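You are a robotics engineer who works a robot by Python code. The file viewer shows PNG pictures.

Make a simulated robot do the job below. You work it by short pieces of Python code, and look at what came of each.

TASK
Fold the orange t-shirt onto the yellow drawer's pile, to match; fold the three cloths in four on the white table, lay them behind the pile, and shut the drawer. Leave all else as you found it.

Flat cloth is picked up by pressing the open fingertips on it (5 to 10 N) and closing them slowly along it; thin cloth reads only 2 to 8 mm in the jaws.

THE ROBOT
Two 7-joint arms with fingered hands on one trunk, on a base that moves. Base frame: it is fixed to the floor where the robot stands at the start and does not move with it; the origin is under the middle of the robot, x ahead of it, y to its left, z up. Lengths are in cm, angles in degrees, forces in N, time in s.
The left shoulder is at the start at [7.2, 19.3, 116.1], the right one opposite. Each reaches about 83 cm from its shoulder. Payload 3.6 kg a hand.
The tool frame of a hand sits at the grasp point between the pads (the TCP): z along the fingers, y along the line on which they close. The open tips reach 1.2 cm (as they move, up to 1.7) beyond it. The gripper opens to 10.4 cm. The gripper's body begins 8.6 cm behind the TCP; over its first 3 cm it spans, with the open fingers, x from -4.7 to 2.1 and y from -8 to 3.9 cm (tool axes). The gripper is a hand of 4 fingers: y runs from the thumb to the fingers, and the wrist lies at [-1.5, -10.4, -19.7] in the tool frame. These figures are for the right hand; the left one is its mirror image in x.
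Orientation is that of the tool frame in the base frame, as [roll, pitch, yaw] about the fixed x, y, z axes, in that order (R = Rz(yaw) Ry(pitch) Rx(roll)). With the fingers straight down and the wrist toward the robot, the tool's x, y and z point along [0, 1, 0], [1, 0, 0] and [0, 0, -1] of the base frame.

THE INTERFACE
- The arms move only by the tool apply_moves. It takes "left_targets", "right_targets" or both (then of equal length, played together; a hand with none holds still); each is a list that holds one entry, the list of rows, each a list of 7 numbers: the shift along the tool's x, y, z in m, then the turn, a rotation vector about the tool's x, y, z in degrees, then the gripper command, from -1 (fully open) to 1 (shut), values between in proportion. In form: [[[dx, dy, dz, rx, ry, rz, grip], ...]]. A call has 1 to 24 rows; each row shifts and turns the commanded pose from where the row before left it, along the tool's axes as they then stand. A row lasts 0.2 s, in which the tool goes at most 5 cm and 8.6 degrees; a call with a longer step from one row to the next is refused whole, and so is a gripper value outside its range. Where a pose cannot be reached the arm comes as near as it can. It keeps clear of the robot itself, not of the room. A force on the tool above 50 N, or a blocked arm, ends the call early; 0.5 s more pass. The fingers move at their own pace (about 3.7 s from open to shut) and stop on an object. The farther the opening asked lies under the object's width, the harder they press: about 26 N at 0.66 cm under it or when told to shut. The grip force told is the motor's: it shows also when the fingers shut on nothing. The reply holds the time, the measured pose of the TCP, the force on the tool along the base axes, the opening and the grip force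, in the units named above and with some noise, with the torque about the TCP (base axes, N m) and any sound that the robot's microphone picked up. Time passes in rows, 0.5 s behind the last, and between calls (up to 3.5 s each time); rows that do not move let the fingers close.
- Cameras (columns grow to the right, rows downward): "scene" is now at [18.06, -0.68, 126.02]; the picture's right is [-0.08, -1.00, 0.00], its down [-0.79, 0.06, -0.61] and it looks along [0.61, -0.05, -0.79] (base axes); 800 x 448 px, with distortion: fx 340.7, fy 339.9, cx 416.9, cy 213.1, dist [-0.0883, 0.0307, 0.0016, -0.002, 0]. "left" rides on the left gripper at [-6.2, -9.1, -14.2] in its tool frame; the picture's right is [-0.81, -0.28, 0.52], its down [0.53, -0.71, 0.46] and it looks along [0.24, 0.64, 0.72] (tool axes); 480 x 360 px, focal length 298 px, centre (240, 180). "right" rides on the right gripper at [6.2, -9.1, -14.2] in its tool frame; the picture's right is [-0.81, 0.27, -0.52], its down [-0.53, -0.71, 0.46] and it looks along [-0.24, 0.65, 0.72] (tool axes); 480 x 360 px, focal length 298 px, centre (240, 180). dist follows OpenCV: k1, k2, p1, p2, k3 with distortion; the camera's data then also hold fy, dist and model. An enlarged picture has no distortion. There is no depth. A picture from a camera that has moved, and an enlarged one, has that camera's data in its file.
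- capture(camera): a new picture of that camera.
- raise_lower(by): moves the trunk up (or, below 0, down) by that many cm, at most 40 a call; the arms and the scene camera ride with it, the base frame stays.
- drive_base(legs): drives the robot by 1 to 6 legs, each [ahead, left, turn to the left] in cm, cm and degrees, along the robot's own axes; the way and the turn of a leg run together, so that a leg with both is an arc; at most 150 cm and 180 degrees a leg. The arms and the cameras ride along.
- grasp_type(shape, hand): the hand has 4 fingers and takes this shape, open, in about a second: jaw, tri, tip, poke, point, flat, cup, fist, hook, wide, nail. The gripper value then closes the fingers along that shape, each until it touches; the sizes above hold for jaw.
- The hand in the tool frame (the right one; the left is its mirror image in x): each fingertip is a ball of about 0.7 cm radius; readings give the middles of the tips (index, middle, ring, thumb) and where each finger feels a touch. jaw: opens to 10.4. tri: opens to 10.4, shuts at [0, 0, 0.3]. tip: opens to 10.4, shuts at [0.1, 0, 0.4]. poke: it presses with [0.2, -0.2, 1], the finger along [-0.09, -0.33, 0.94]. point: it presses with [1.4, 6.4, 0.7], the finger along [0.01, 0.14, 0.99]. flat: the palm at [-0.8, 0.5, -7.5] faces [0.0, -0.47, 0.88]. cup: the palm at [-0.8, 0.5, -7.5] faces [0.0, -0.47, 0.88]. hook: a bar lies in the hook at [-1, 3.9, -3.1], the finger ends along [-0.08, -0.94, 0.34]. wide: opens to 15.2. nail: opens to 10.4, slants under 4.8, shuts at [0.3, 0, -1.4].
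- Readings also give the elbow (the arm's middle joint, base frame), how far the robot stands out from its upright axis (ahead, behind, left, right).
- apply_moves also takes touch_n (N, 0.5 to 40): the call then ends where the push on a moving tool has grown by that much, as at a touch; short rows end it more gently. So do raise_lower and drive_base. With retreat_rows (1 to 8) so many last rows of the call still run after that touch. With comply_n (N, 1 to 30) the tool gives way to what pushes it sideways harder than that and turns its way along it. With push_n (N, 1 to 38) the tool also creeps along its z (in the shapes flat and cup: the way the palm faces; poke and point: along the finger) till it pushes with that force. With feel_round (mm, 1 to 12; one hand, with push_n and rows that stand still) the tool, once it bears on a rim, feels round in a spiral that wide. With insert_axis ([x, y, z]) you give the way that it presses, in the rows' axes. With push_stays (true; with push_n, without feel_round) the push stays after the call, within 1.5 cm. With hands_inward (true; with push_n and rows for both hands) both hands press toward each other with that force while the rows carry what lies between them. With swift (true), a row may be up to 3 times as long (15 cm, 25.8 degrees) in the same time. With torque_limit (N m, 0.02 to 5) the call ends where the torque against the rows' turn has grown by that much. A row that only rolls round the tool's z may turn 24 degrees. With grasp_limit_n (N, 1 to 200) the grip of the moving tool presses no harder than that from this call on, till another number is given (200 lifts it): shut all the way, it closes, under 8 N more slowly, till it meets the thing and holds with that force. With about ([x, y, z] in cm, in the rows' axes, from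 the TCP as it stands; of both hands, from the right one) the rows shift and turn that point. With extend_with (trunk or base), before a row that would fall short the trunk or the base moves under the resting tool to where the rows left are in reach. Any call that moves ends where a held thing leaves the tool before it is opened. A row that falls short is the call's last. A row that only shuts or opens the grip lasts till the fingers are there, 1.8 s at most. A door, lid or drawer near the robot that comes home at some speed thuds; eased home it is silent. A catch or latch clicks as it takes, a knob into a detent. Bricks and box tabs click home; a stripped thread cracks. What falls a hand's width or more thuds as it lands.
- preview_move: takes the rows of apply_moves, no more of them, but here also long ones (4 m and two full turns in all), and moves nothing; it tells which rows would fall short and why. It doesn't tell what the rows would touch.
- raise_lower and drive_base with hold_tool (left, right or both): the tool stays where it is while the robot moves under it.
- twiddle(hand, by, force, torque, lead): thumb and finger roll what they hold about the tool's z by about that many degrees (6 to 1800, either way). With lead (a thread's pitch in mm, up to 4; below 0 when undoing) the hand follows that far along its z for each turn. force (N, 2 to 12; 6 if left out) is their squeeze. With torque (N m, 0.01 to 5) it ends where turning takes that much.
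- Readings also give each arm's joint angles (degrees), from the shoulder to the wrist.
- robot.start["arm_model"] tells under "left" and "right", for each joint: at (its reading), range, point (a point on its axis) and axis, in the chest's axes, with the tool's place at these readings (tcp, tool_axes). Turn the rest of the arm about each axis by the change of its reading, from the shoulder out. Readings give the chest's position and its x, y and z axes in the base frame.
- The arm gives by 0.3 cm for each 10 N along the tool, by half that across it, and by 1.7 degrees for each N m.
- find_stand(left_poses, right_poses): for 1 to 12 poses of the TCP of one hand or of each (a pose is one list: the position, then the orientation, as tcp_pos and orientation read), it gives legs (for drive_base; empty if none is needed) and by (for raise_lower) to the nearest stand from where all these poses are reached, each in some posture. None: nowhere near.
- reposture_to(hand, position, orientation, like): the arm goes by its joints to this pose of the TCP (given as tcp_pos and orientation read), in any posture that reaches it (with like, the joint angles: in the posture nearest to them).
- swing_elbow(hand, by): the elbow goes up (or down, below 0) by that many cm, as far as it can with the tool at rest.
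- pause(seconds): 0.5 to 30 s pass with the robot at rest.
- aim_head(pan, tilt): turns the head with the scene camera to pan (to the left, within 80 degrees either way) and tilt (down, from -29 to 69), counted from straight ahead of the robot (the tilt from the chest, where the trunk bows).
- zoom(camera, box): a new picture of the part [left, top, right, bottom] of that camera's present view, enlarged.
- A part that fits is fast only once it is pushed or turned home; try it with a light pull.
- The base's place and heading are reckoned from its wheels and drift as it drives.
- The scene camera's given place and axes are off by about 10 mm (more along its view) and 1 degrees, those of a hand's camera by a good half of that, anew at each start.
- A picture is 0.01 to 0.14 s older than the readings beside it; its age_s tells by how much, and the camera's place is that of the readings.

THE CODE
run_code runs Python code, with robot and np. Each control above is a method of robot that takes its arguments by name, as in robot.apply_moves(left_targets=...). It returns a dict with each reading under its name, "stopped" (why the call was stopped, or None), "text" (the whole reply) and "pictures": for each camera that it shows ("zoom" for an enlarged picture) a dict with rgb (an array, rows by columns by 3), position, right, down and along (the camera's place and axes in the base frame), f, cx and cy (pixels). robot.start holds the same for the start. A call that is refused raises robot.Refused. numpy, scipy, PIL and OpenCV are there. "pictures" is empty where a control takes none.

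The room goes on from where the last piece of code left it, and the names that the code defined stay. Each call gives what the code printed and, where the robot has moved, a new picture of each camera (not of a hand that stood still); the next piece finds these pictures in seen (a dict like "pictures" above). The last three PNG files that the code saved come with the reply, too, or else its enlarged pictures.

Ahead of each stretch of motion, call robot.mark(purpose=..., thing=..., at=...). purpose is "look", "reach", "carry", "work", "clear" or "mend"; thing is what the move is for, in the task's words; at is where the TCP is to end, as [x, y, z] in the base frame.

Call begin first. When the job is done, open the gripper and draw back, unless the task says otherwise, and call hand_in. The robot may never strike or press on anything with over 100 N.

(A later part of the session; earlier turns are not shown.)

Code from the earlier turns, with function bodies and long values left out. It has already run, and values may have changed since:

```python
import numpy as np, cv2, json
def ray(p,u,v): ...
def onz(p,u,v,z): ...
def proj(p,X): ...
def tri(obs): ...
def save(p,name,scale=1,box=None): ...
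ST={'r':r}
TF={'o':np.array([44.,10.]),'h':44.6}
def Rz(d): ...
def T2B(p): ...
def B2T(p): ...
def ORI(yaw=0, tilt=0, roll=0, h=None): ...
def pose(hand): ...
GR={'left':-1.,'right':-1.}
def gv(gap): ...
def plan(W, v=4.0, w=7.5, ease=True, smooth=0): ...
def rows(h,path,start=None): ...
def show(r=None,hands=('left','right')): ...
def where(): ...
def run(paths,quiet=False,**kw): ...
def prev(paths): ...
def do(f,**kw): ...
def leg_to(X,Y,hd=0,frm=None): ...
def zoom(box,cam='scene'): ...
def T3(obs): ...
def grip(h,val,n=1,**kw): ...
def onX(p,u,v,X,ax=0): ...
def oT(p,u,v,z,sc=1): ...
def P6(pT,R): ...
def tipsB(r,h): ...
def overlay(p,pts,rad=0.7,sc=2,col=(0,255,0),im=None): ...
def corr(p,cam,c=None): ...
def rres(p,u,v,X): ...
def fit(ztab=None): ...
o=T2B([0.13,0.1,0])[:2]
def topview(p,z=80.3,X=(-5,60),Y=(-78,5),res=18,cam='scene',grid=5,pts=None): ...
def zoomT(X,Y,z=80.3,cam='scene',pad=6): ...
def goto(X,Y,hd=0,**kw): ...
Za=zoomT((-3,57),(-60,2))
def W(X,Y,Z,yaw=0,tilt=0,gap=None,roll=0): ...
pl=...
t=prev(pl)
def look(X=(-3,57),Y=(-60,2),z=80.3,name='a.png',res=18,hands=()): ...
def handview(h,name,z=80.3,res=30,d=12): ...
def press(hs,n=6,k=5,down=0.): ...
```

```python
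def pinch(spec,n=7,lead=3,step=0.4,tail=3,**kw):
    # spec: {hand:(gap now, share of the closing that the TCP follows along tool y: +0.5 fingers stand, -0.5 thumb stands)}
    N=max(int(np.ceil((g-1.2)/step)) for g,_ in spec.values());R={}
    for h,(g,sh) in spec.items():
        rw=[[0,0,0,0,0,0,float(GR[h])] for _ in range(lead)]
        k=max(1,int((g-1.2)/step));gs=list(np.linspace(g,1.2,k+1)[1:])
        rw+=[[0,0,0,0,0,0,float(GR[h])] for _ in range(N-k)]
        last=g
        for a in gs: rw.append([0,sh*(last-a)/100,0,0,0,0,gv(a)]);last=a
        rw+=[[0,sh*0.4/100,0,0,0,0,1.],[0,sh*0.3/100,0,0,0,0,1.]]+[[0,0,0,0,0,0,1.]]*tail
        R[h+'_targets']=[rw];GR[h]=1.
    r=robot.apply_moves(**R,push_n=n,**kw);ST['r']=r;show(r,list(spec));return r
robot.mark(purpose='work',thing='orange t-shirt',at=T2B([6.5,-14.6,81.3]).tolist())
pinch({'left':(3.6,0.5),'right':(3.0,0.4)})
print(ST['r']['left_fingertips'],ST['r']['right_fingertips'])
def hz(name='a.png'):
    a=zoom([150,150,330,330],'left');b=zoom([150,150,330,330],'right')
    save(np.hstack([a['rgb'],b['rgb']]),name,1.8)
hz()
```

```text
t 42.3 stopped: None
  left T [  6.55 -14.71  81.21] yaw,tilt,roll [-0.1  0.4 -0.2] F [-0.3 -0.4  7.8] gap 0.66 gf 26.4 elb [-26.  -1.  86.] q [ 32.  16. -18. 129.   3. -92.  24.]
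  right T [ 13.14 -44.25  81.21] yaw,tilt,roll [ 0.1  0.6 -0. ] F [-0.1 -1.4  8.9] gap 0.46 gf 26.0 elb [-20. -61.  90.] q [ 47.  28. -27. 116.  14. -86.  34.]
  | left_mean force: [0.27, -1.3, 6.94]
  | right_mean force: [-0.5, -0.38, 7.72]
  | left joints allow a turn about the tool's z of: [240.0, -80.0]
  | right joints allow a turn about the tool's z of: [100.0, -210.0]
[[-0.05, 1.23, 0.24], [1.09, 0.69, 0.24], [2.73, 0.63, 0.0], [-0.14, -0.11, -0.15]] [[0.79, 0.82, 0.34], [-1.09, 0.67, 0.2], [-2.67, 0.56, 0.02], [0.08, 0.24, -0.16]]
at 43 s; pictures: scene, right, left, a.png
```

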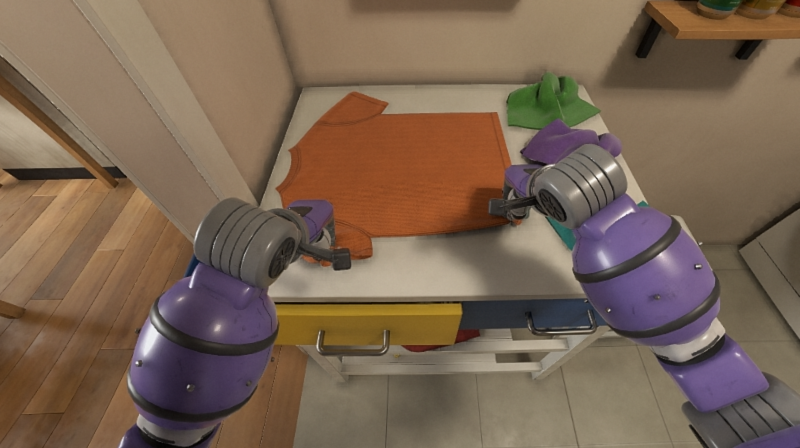

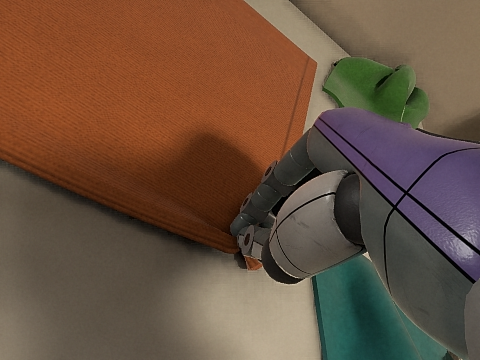

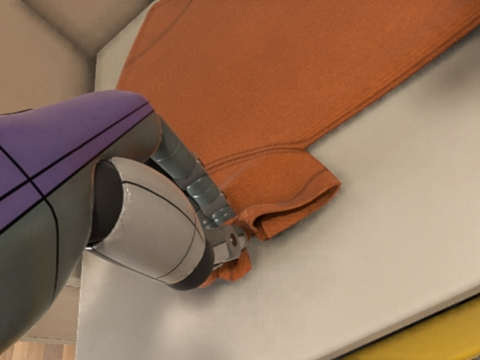

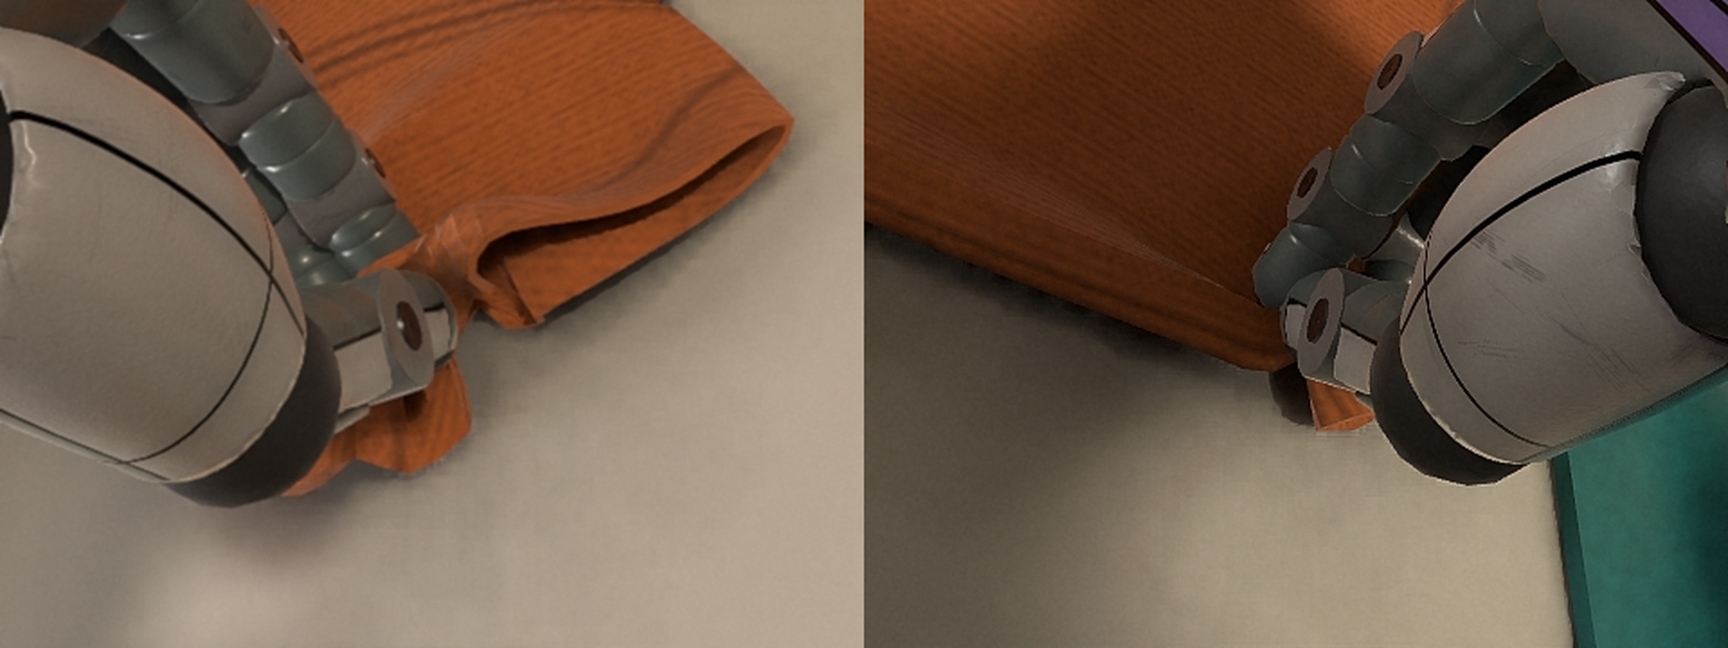

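```python
def arc(x0,x1,y0,y1,z0,z1,h,a0=0,a1=180,n=8,yaw=(0,0),tilt=(0,0)):
    o=[]
    for a in np.linspace(a0,a1,n+1)[1:]:
        s=(1-np.cos(np.radians(a)))/2;u=a/180
        o.append(W(x0+(x1-x0)*s,y0+(y1-y0)*s,z0+(z1-z0)*s+h*np.sin(np.radians(a)),yaw[0]+(yaw[1]-yaw[0])*u,tilt[0]+(tilt[1]-tilt[0])*u))
    return o
robot.mark(purpose='work',thing='orange t-shirt',at=T2B([28.5,-14.7,83]).tolist())
AL=dict(x0=6.55,x1=28.8,y0=-14.7,y1=-14.7,z0=81.3,z1=83,h=8.0,tilt=(0,-10));AR=dict(x0=13.15,x1=23.5,y0=-44.25,y1=-44.25,z0=81.3,z1=82.6,h=3.3,tilt=(0,-15))
pl=plan({'left':arc(**AL,a1=125),'right':arc(**AR,a1=125)},v=1.6)
t=prev(pl)
if 'short' not in t: run(pl)
look();hz('b.png')
```

```text
every row is in reach
left fingertips at the last pose, as now bent (base frame): [[72.4, 16.9, 88.3], [71.2, 17.5, 88.5], [70.0, 18.6, 88.7], [71.6, 16.0, 88.9]]
right fingertips at the last pose, as now bent (base frame): [[89.6, -6.4, 84.3], [91.0, -7.7, 84.3], [92.0, -8.9, 84.5], [90.4, -6.8, 84.7]]
t 43.9 stopped: stopped in row 2 (right hand): the held thing left the tool; the commanded pose is now the measured one
  left T [  6.75 -14.56  82.2 ] yaw,tilt,roll [ 0.  -0.7  0.3] F [-0.2  0.4 -0.2] gap 0.62 gf 25.7 elb [-25.  -2.  86.] q [ 35.  16. -18. 130.   4. -96.  24.]
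  right T [ 13.21 -44.23  81.45] yaw,tilt,roll [ 0.2 -0.8 -0.1] F [-0.1 -0.1  0.3] gap 0.08 gf 25.9 elb [-19. -61.  90.] q [ 49.  27. -27. 115.  16. -87.  33.]
  | left joints allow a turn about the tool's z of: [240.0, -80.0]
  | right joints allow a turn about the tool's z of: [90.0, -210.0]
  | stopped in row 2 (right hand): the held thing left the tool; the commanded pose is now the measured one
at 44 s; pictures: scene, left, a.png, b.png
```

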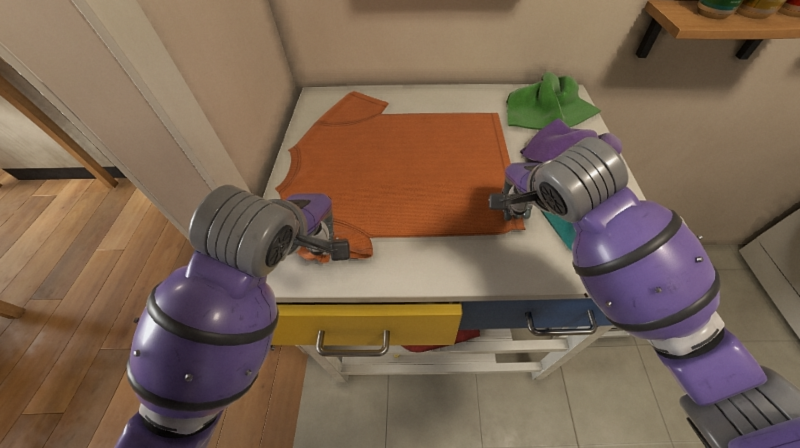

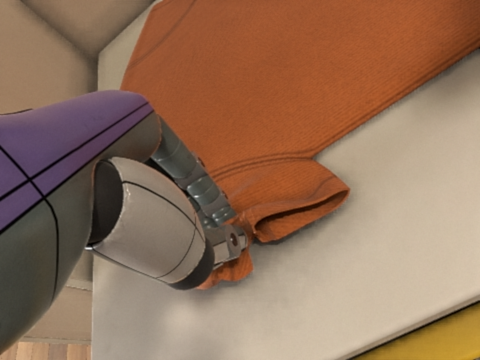

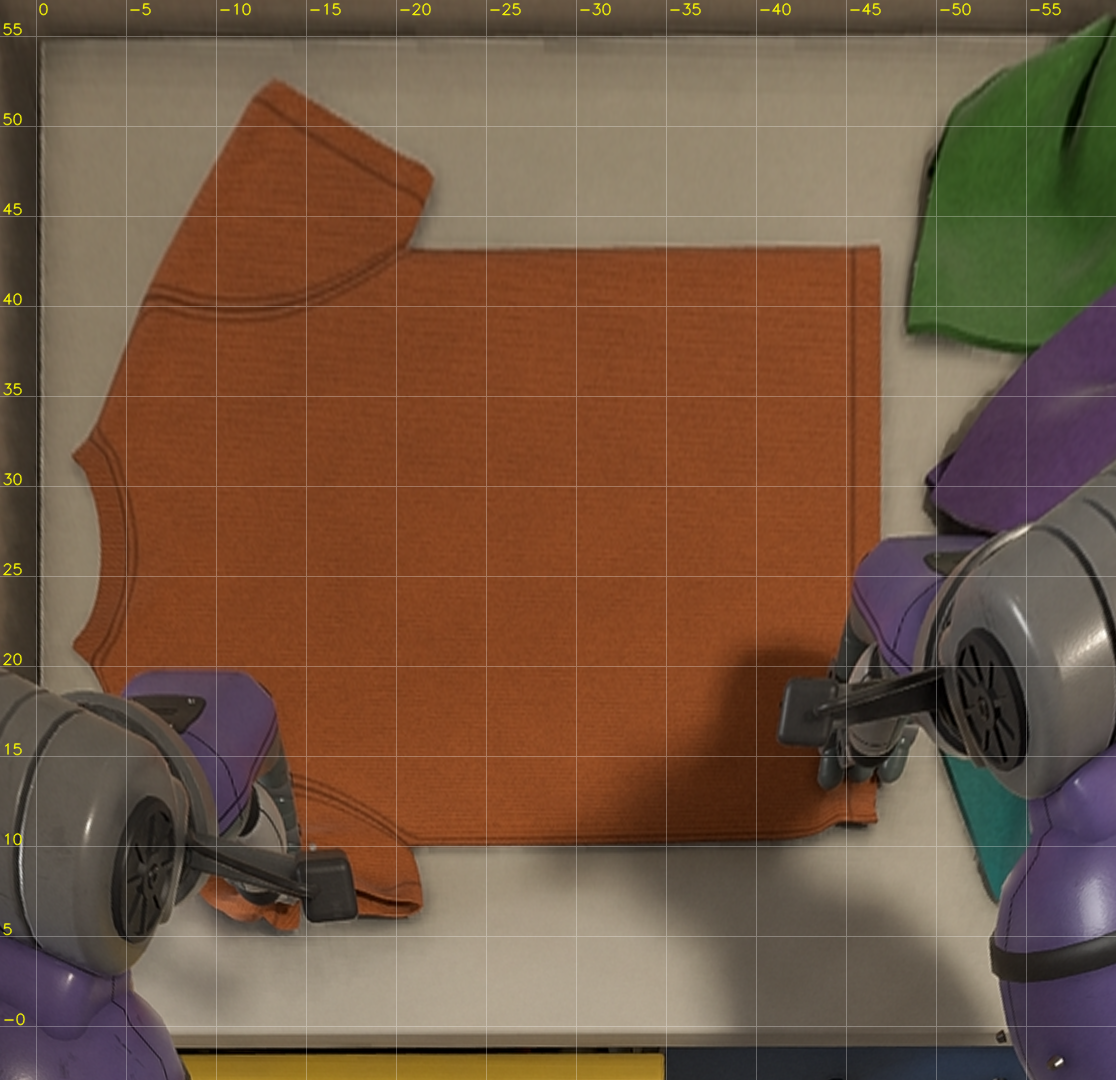

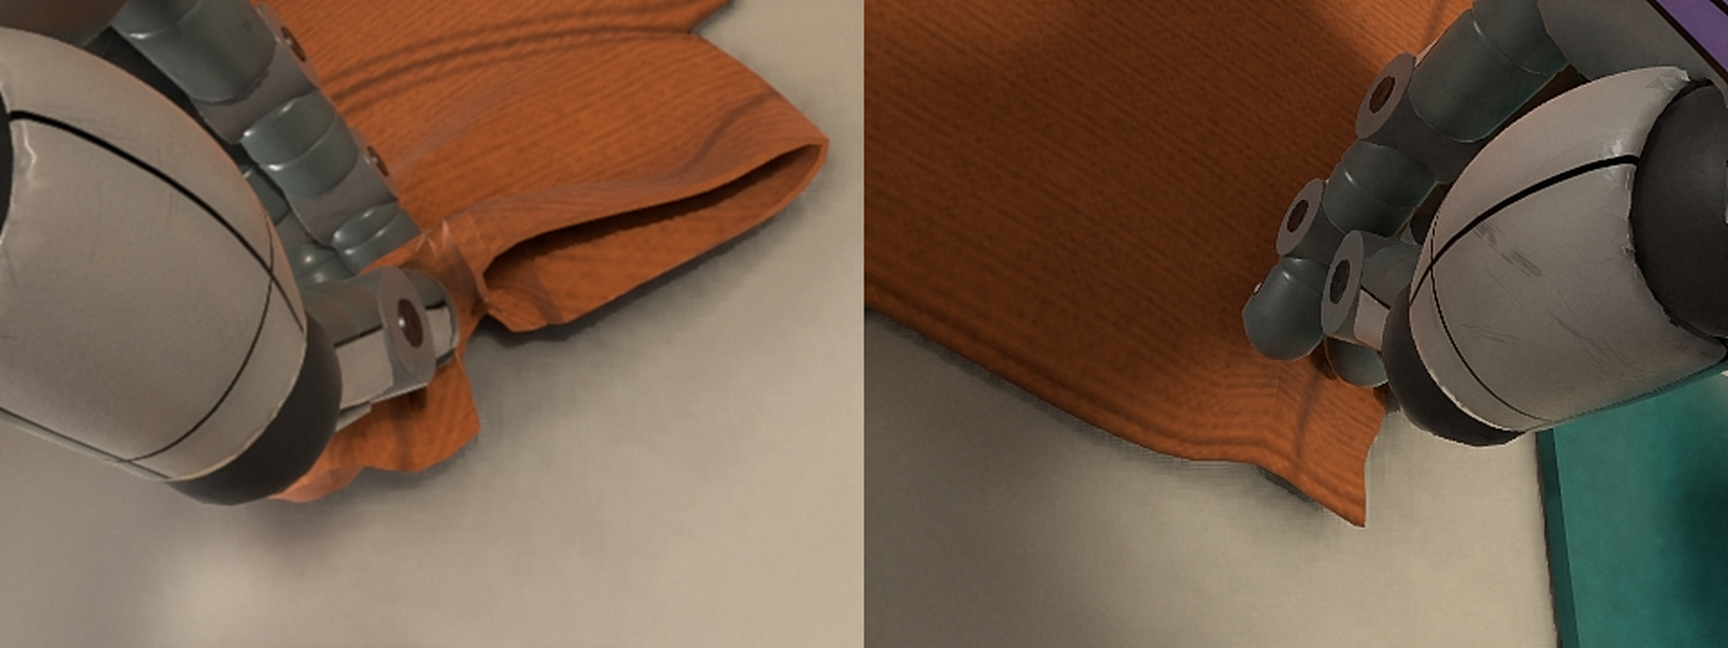

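```python
print(ST['r']['left_fingertips'],ST['r']['right_fingertips'])
robot.mark(purpose='mend',thing='orange t-shirt',at=T2B([13.6,-43.8,81.3]).tolist())
run({'right':[W(13.3,-44.1,82.3,gap=0),W(13.4,-44,82.7,gap=1.5),W(13.6,-43.8,82.7,gap=3.3)]+[W(13.6,-43.8,82.7,gap=3.3)]*3+[W(13.6,-43.8,82.2,gap=3.3),W(13.6,-43.8,81.7,gap=3.3)]},grasp_limit_n=12)
handview('right','a.png');
```

```text
[[-0.09, 1.2, 0.5], [1.09, 0.69, 0.24], [2.73, 0.63, 0.0], [-0.15, -0.12, -0.06]] [[0.53, -0.17, -0.02], [-1.21, 0.41, 0.24], [-2.73, 0.17, 0.02], [-0.25, 1.18, -0.48]]
t 46.1 stopped: None
  right T [ 13.62 -43.78  81.76] yaw,tilt,roll [ 0.2 -0.3 -0.1] F [-0.1 -0.1  0.2] gap 3.4 gf 0.0 elb [-19. -61.  90.] q [ 49.  26. -27. 115.  15. -88.  33.]
  | right joints allow a turn about the tool's z of: [90.0, -210.0]
at 46 s; pictures: scene, right, a.png
```

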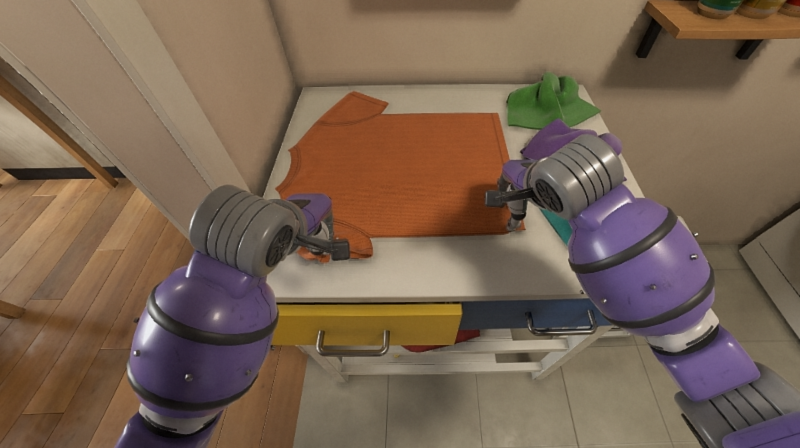

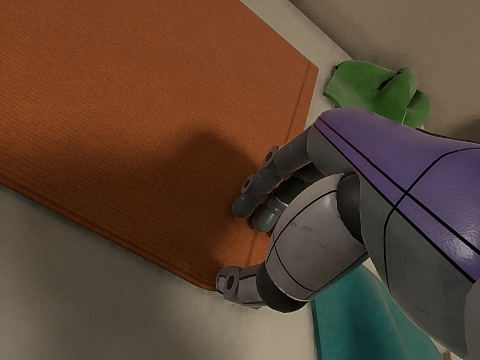

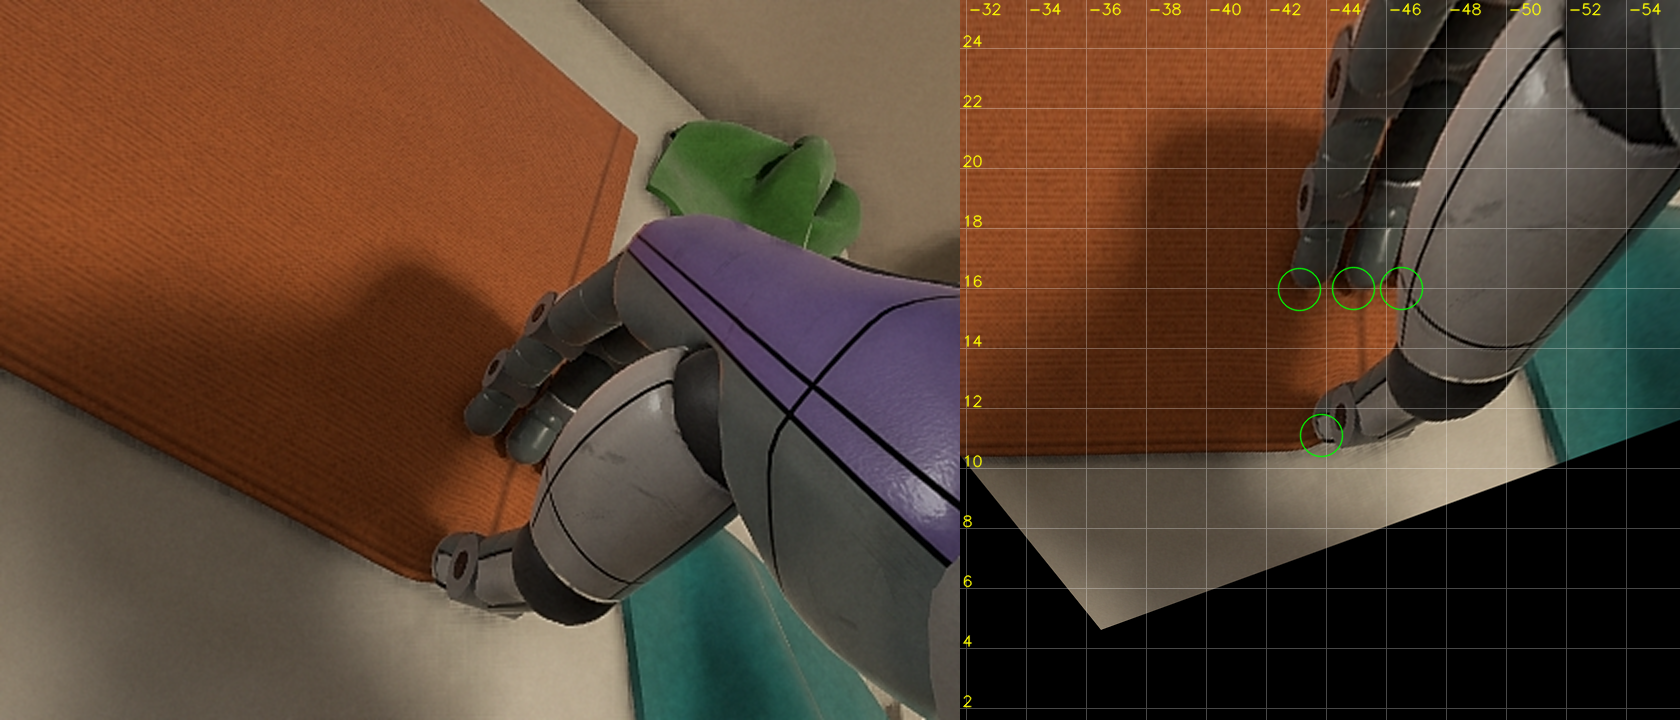

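```python
pinch({'right':(3.4,0.45)},n=6,lead=5,grasp_limit_n=12)
print(ST['r']['right_fingertips']);hz()
```

```text
t 49.8 stopped: None
  right T [ 14.93 -43.77  81.17] yaw,tilt,roll [0.1 0.2 0. ] F [-0.9 -0.4  7.7] gap 1.04 gf 12.0 elb [-18. -60.  90.] q [ 50.  26. -27. 112.  15. -85.  33.]
  | left_mean force: [-0.04, 0.06, -0.09]
  | right_mean force: [-0.71, -0.66, 7.08]
  | right joints allow a turn about the tool's z of: [100.0, -200.0]
[[0.6, 0.92, 0.28], [-1.09, 0.89, 0.19], [-2.7, 0.7, 0.0], [0.06, -0.56, -0.01]]
at 50 s; pictures: scene, right, a.png
```

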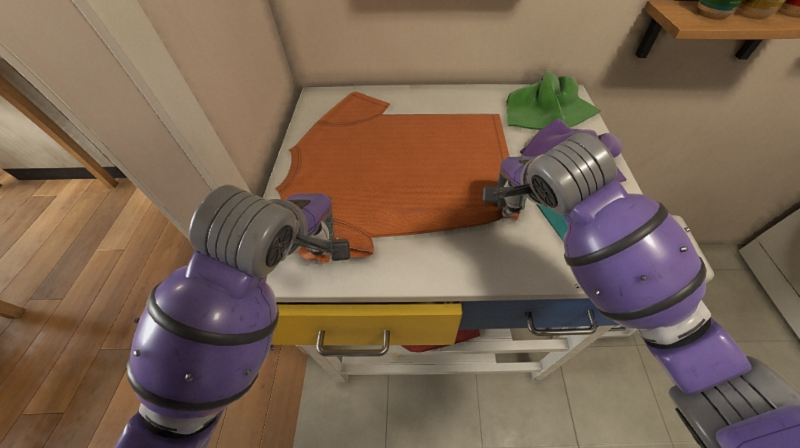

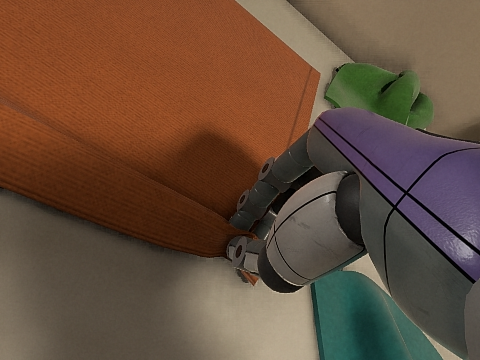

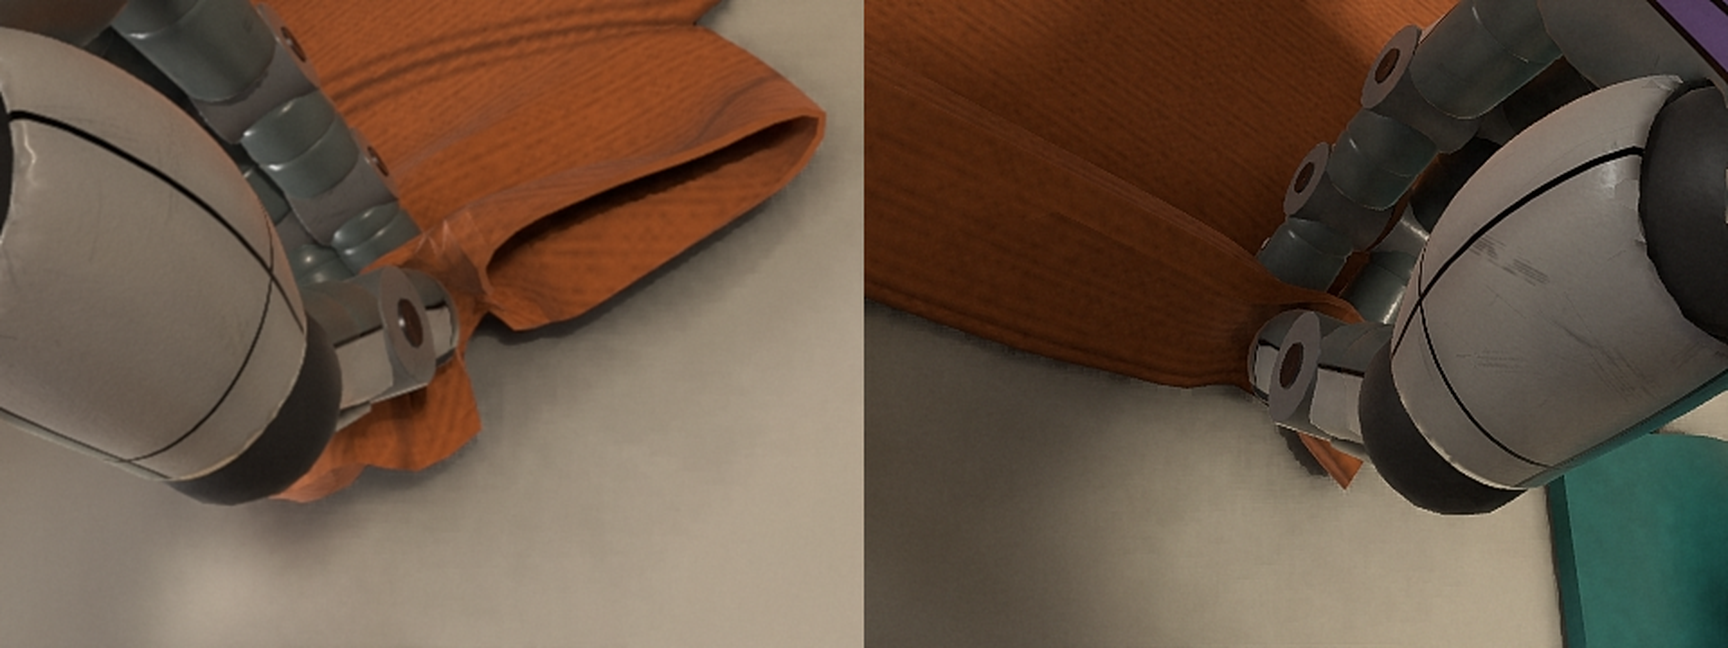

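```python
robot.mark(purpose='work',thing='orange t-shirt',at=T2B([28.5,-14.7,83]).tolist())
AL=dict(x0=6.75,x1=28.8,y0=-14.6,y1=-14.6,z0=82.2,z1=83,h=7.6,tilt=(-0.7,-10));AR=dict(x0=14.95,x1=23.5,y0=-43.8,y1=-43.8,z0=81.3,z1=82.6,h=3.2,tilt=(0,-18))
pl=plan({'left':arc(**AL,a1=125),'right':arc(**AR,a1=125)},v=1.6)
run(pl)
look();hz('b.png')
```

```text
t 53.4 stopped: None
  left T [ 24.18 -14.6   89.04] yaw,tilt,roll [-0.2 -6.8  0.2] F [-0.5 -0.1  0. ] gap 0.14 gf 26.1 elb [-7. -4. 96.] q [ 73.  12. -22.  87.  16. -96.  20.]
  right T [ 21.65 -43.83  84.63] yaw,tilt,roll [  0.1 -12.3   0.2] F [ 0.2 -0.3  0.3] gap 0.72 gf 12.0 elb [ -9. -56.  96.] q [ 71.  18. -27.  86.  24. -94.  24.]
  | left joints allow a turn about the tool's z of: [90.0, -90.0]
  | right joints allow a turn about the tool's z of: [90.0, -90.0]
at 55 s; pictures: scene, right, left, a.png, b.png
```

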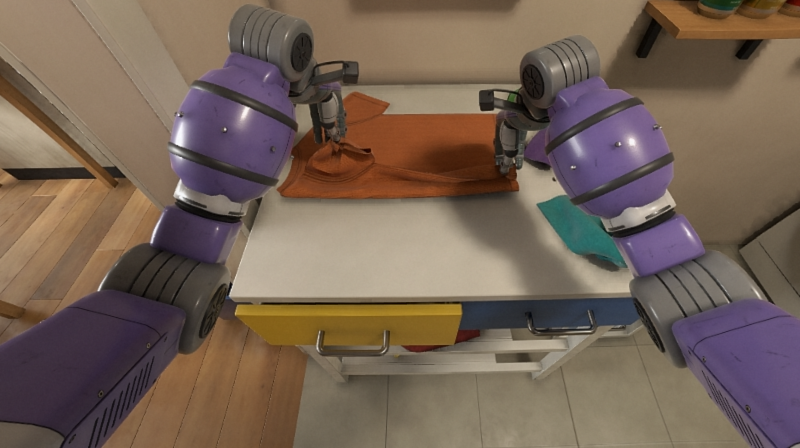

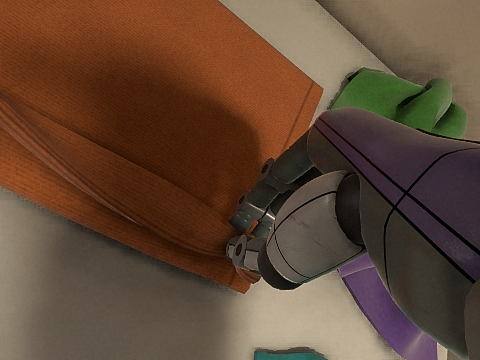

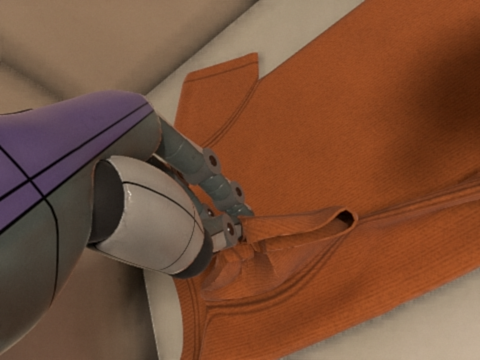

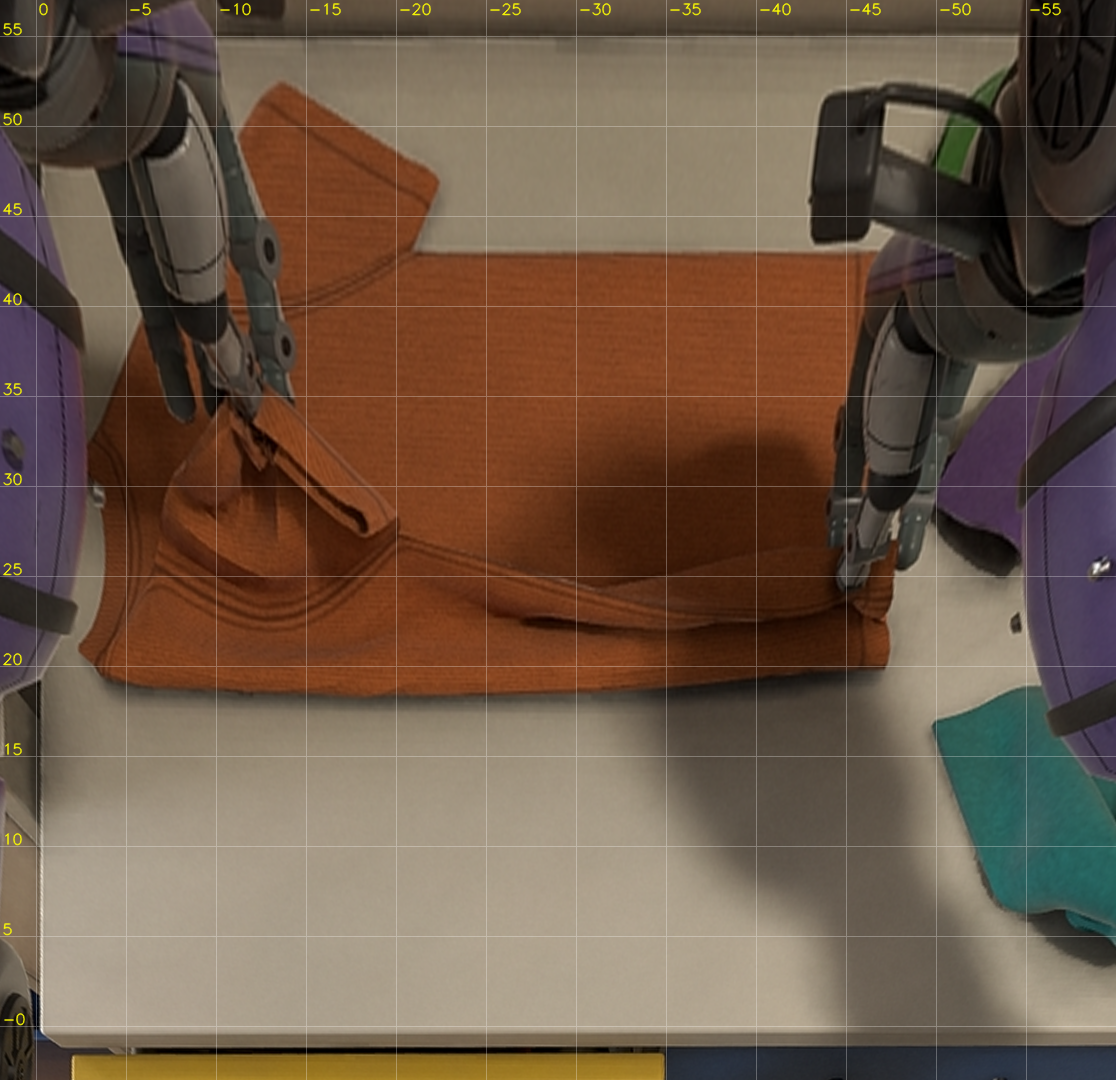

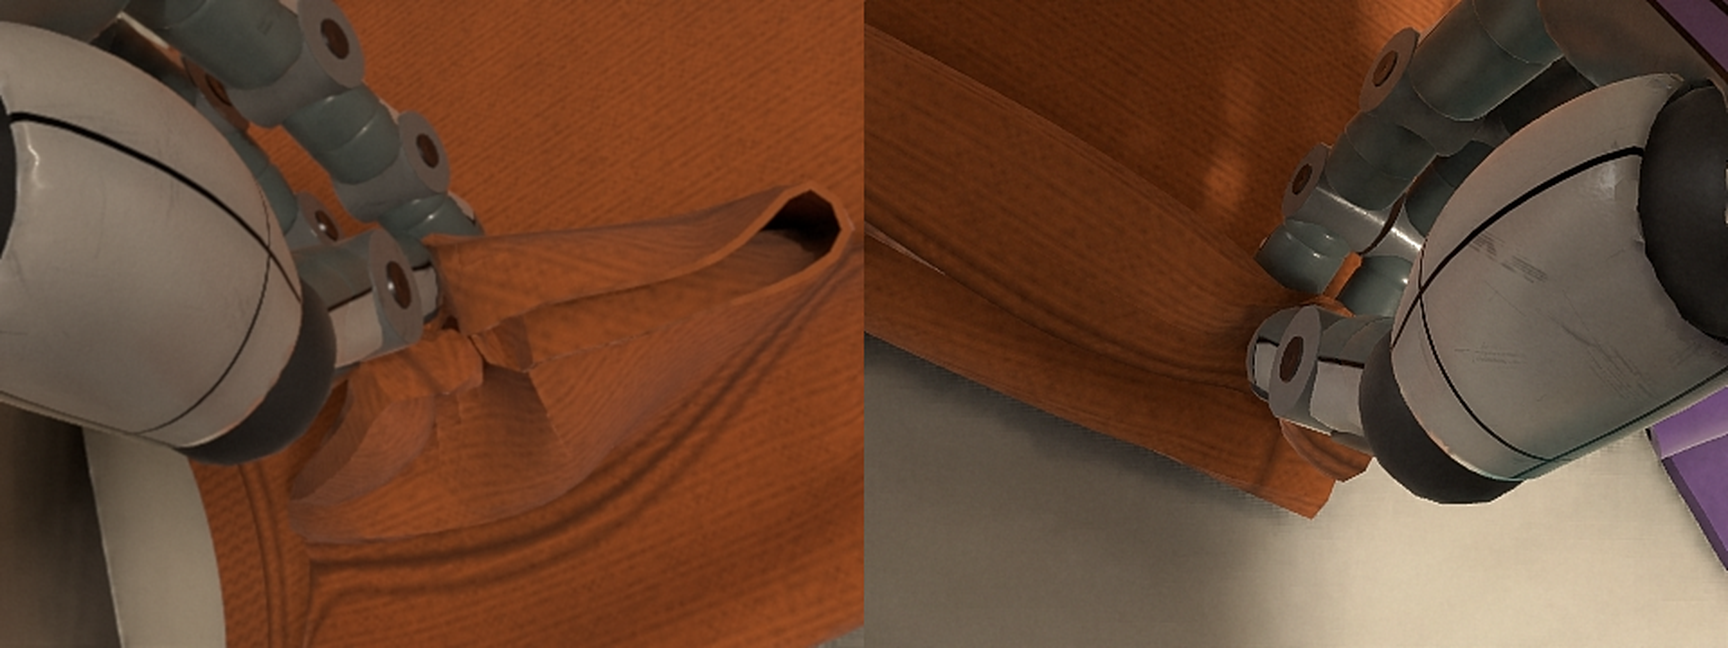

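```python
AR['x1']=23.0;AL['x1']=29.2;AR['tilt']=(0,-22);AL['tilt']=(-0.7,-14)
pl=plan({'left':arc(**AL,a0=125,n=4),'right':arc(**AR,a0=125,n=4)},v=1.4)
run(pl)
look(X=(10,50),res=24);hz('b.png')
```

```text
t 56.9 stopped: None
  left T [ 29.13 -14.68  82.97] yaw,tilt,roll [  0.1 -14.   -0.1] F [0.2 0.1 0. ] gap 0.0 gf 26.4 elb [ -4.  -5. 100.] q [ 84.  10. -30.  55.  23. -81.  18.]
  right T [ 22.96 -43.77  82.54] yaw,tilt,roll [ -0.4 -22.5  -0.1] F [ 0.7 -0.7  0.5] gap 0.72 gf 12.8 elb [ -6. -54.  98.] q [ 78.  13. -28.  68.  26. -95.  20.]
  | left joints allow a turn about the tool's z of: [40.0, -50.0]
  | right joints allow a turn about the tool's z of: [70.0, -60.0]
at 57 s; pictures: scene, right, left, a.png, b.png
```

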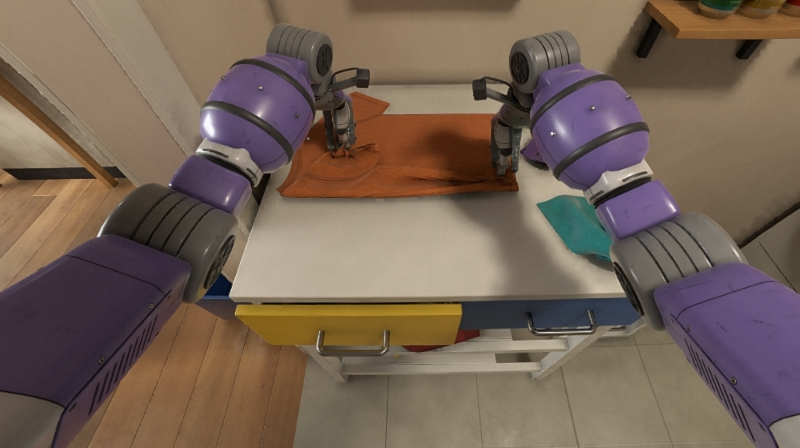

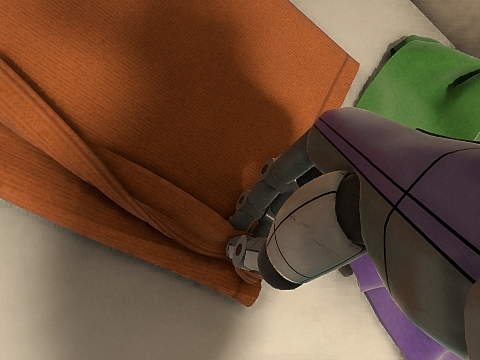

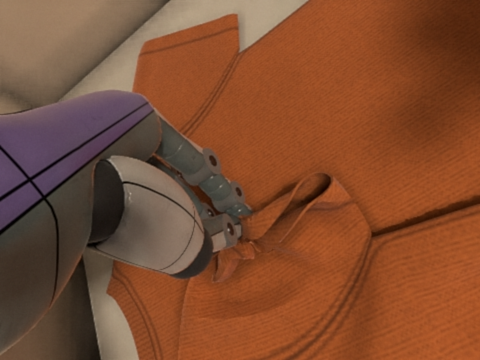

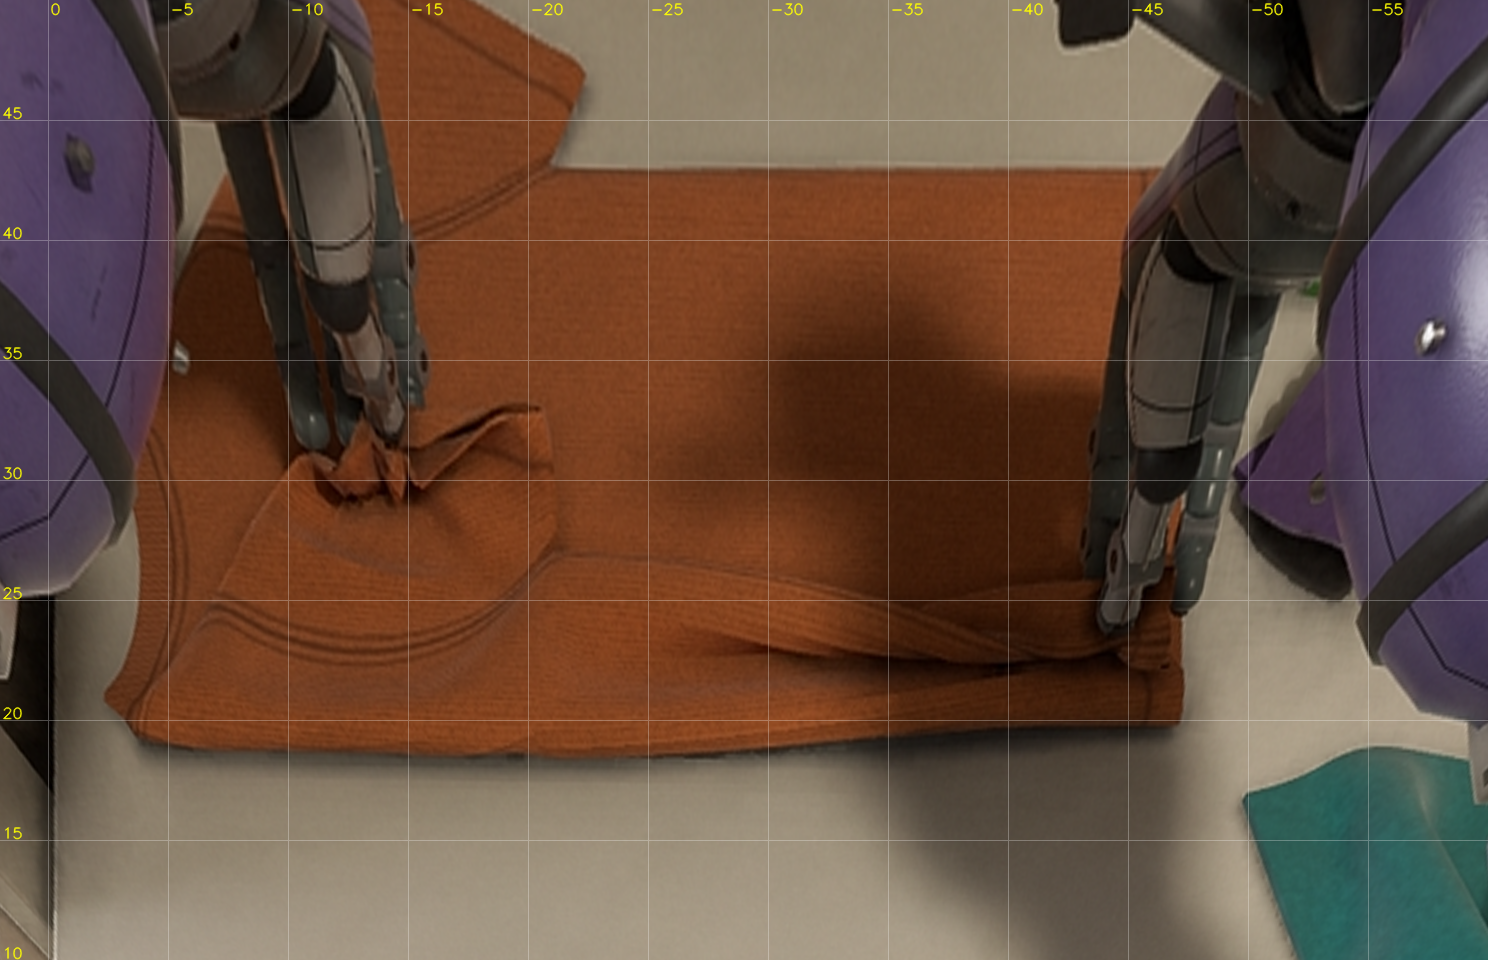

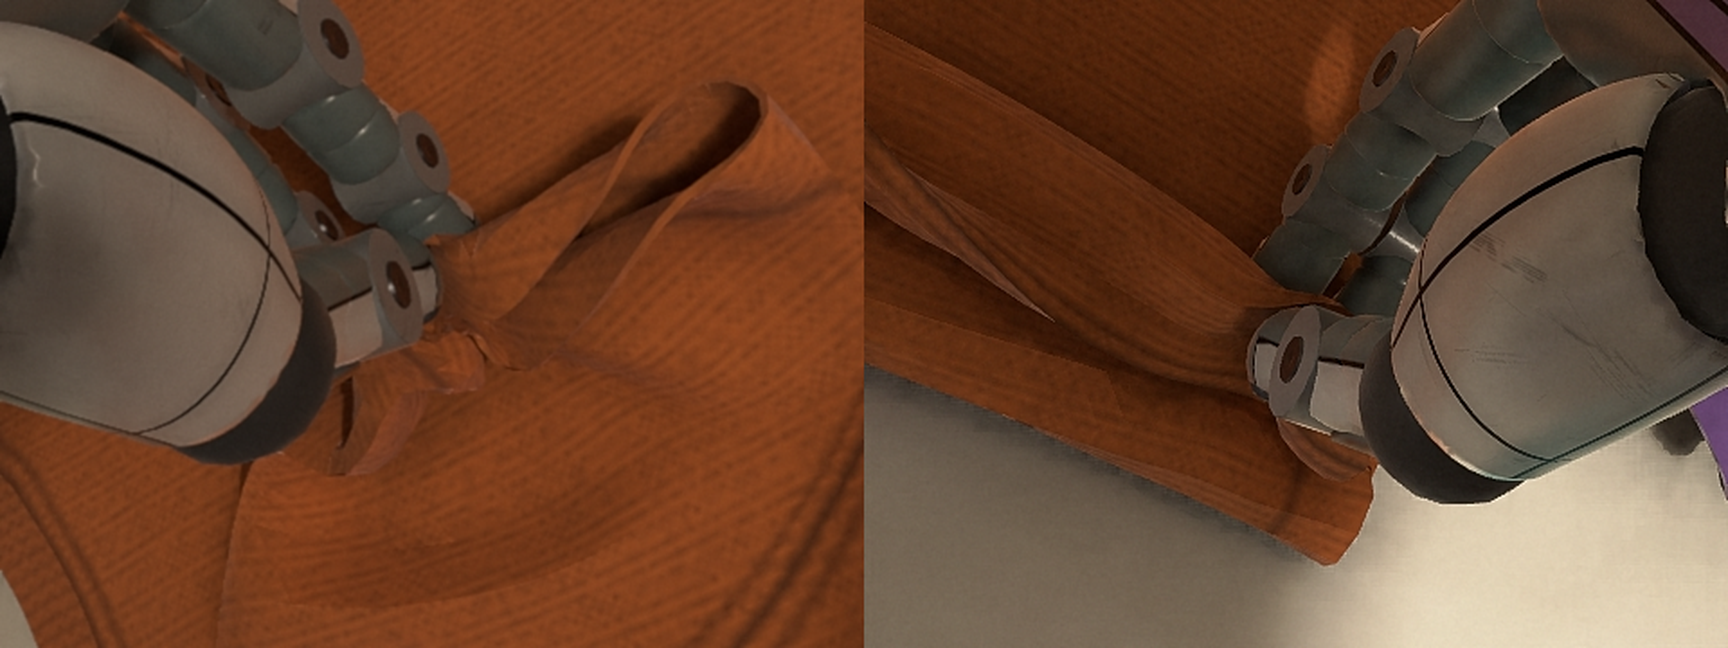

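```python
robot.mark(purpose='clear',thing='orange t-shirt',at=T2B([34,-14.7,88]).tolist())
Lw=[W(29.3,-14.7,83.0,0,-14,1.4),W(29.6,-14.7,83.1,0,-14,2.2),W(30,-14.7,83.2,0,-14,3),W(30.5,-14.7,83.3,0,-13,3.6),W(31.3,-14.7,83.3,0,-12,3.6),W(32.5,-14.7,83.3,0,-10,3.6),W(33.7,-14.7,83.5,0,-8,3.6),W(35,-14.8,84.2,0,-5,3.6),W(35.6,-15,85.5,0,-2,3.6),W(35.8,-15.2,87,0,0,3.6),W(35.8,-15.3,88,0,0,3.6)]
Rw=[W(22.9,-43.8,82.6,0,-22,1.6),W(23.0,-43.8,82.8,0,-21,2.3),W(23.3,-43.8,83.0,0,-19,3),W(23.8,-43.8,83.1,0,-16,3.4),W(24.6,-43.8,83.2,0,-13,3.4),W(25.7,-43.8,83.3,0,-10,3.4),W(26.9,-43.8,83.5,0,-7,3.4),W(28,-43.8,84.2,0,-4,3.4),W(28.6,-43.8,85.5,0,-2,3.4),W(28.8,-43.8,87,0,0,3.4),W(28.8,-43.8,88,0,0,3.4)]
run({'left':Lw,'right':Rw})
look(X=(10,57),res=22);
```

```text
t 59.5 stopped: None
  left T [ 35.8  -15.27  88.02] yaw,tilt,roll [-0.  -0.4 -0.3] F [-0.1  0.2  0. ] gap 3.44 gf 0.0 elb [ -2.  -7. 103.] q [ 90.   8. -30.  49.  20. -69.  18.]
  right T [ 28.85 -43.87  88.07] yaw,tilt,roll [ 0.1  0.1 -0.2] F [-0.1 -0.4  0.3] gap 3.24 gf 0.1 elb [ -7. -55.  98.] q [ 76.  16. -28.  79.  19. -82.  22.]
  | left joints allow a turn about the tool's z of: [40.0, -40.0]
  | right joints allow a turn about the tool's z of: [80.0, -70.0]
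at 60 s; pictures: scene, right, left, a.png
```

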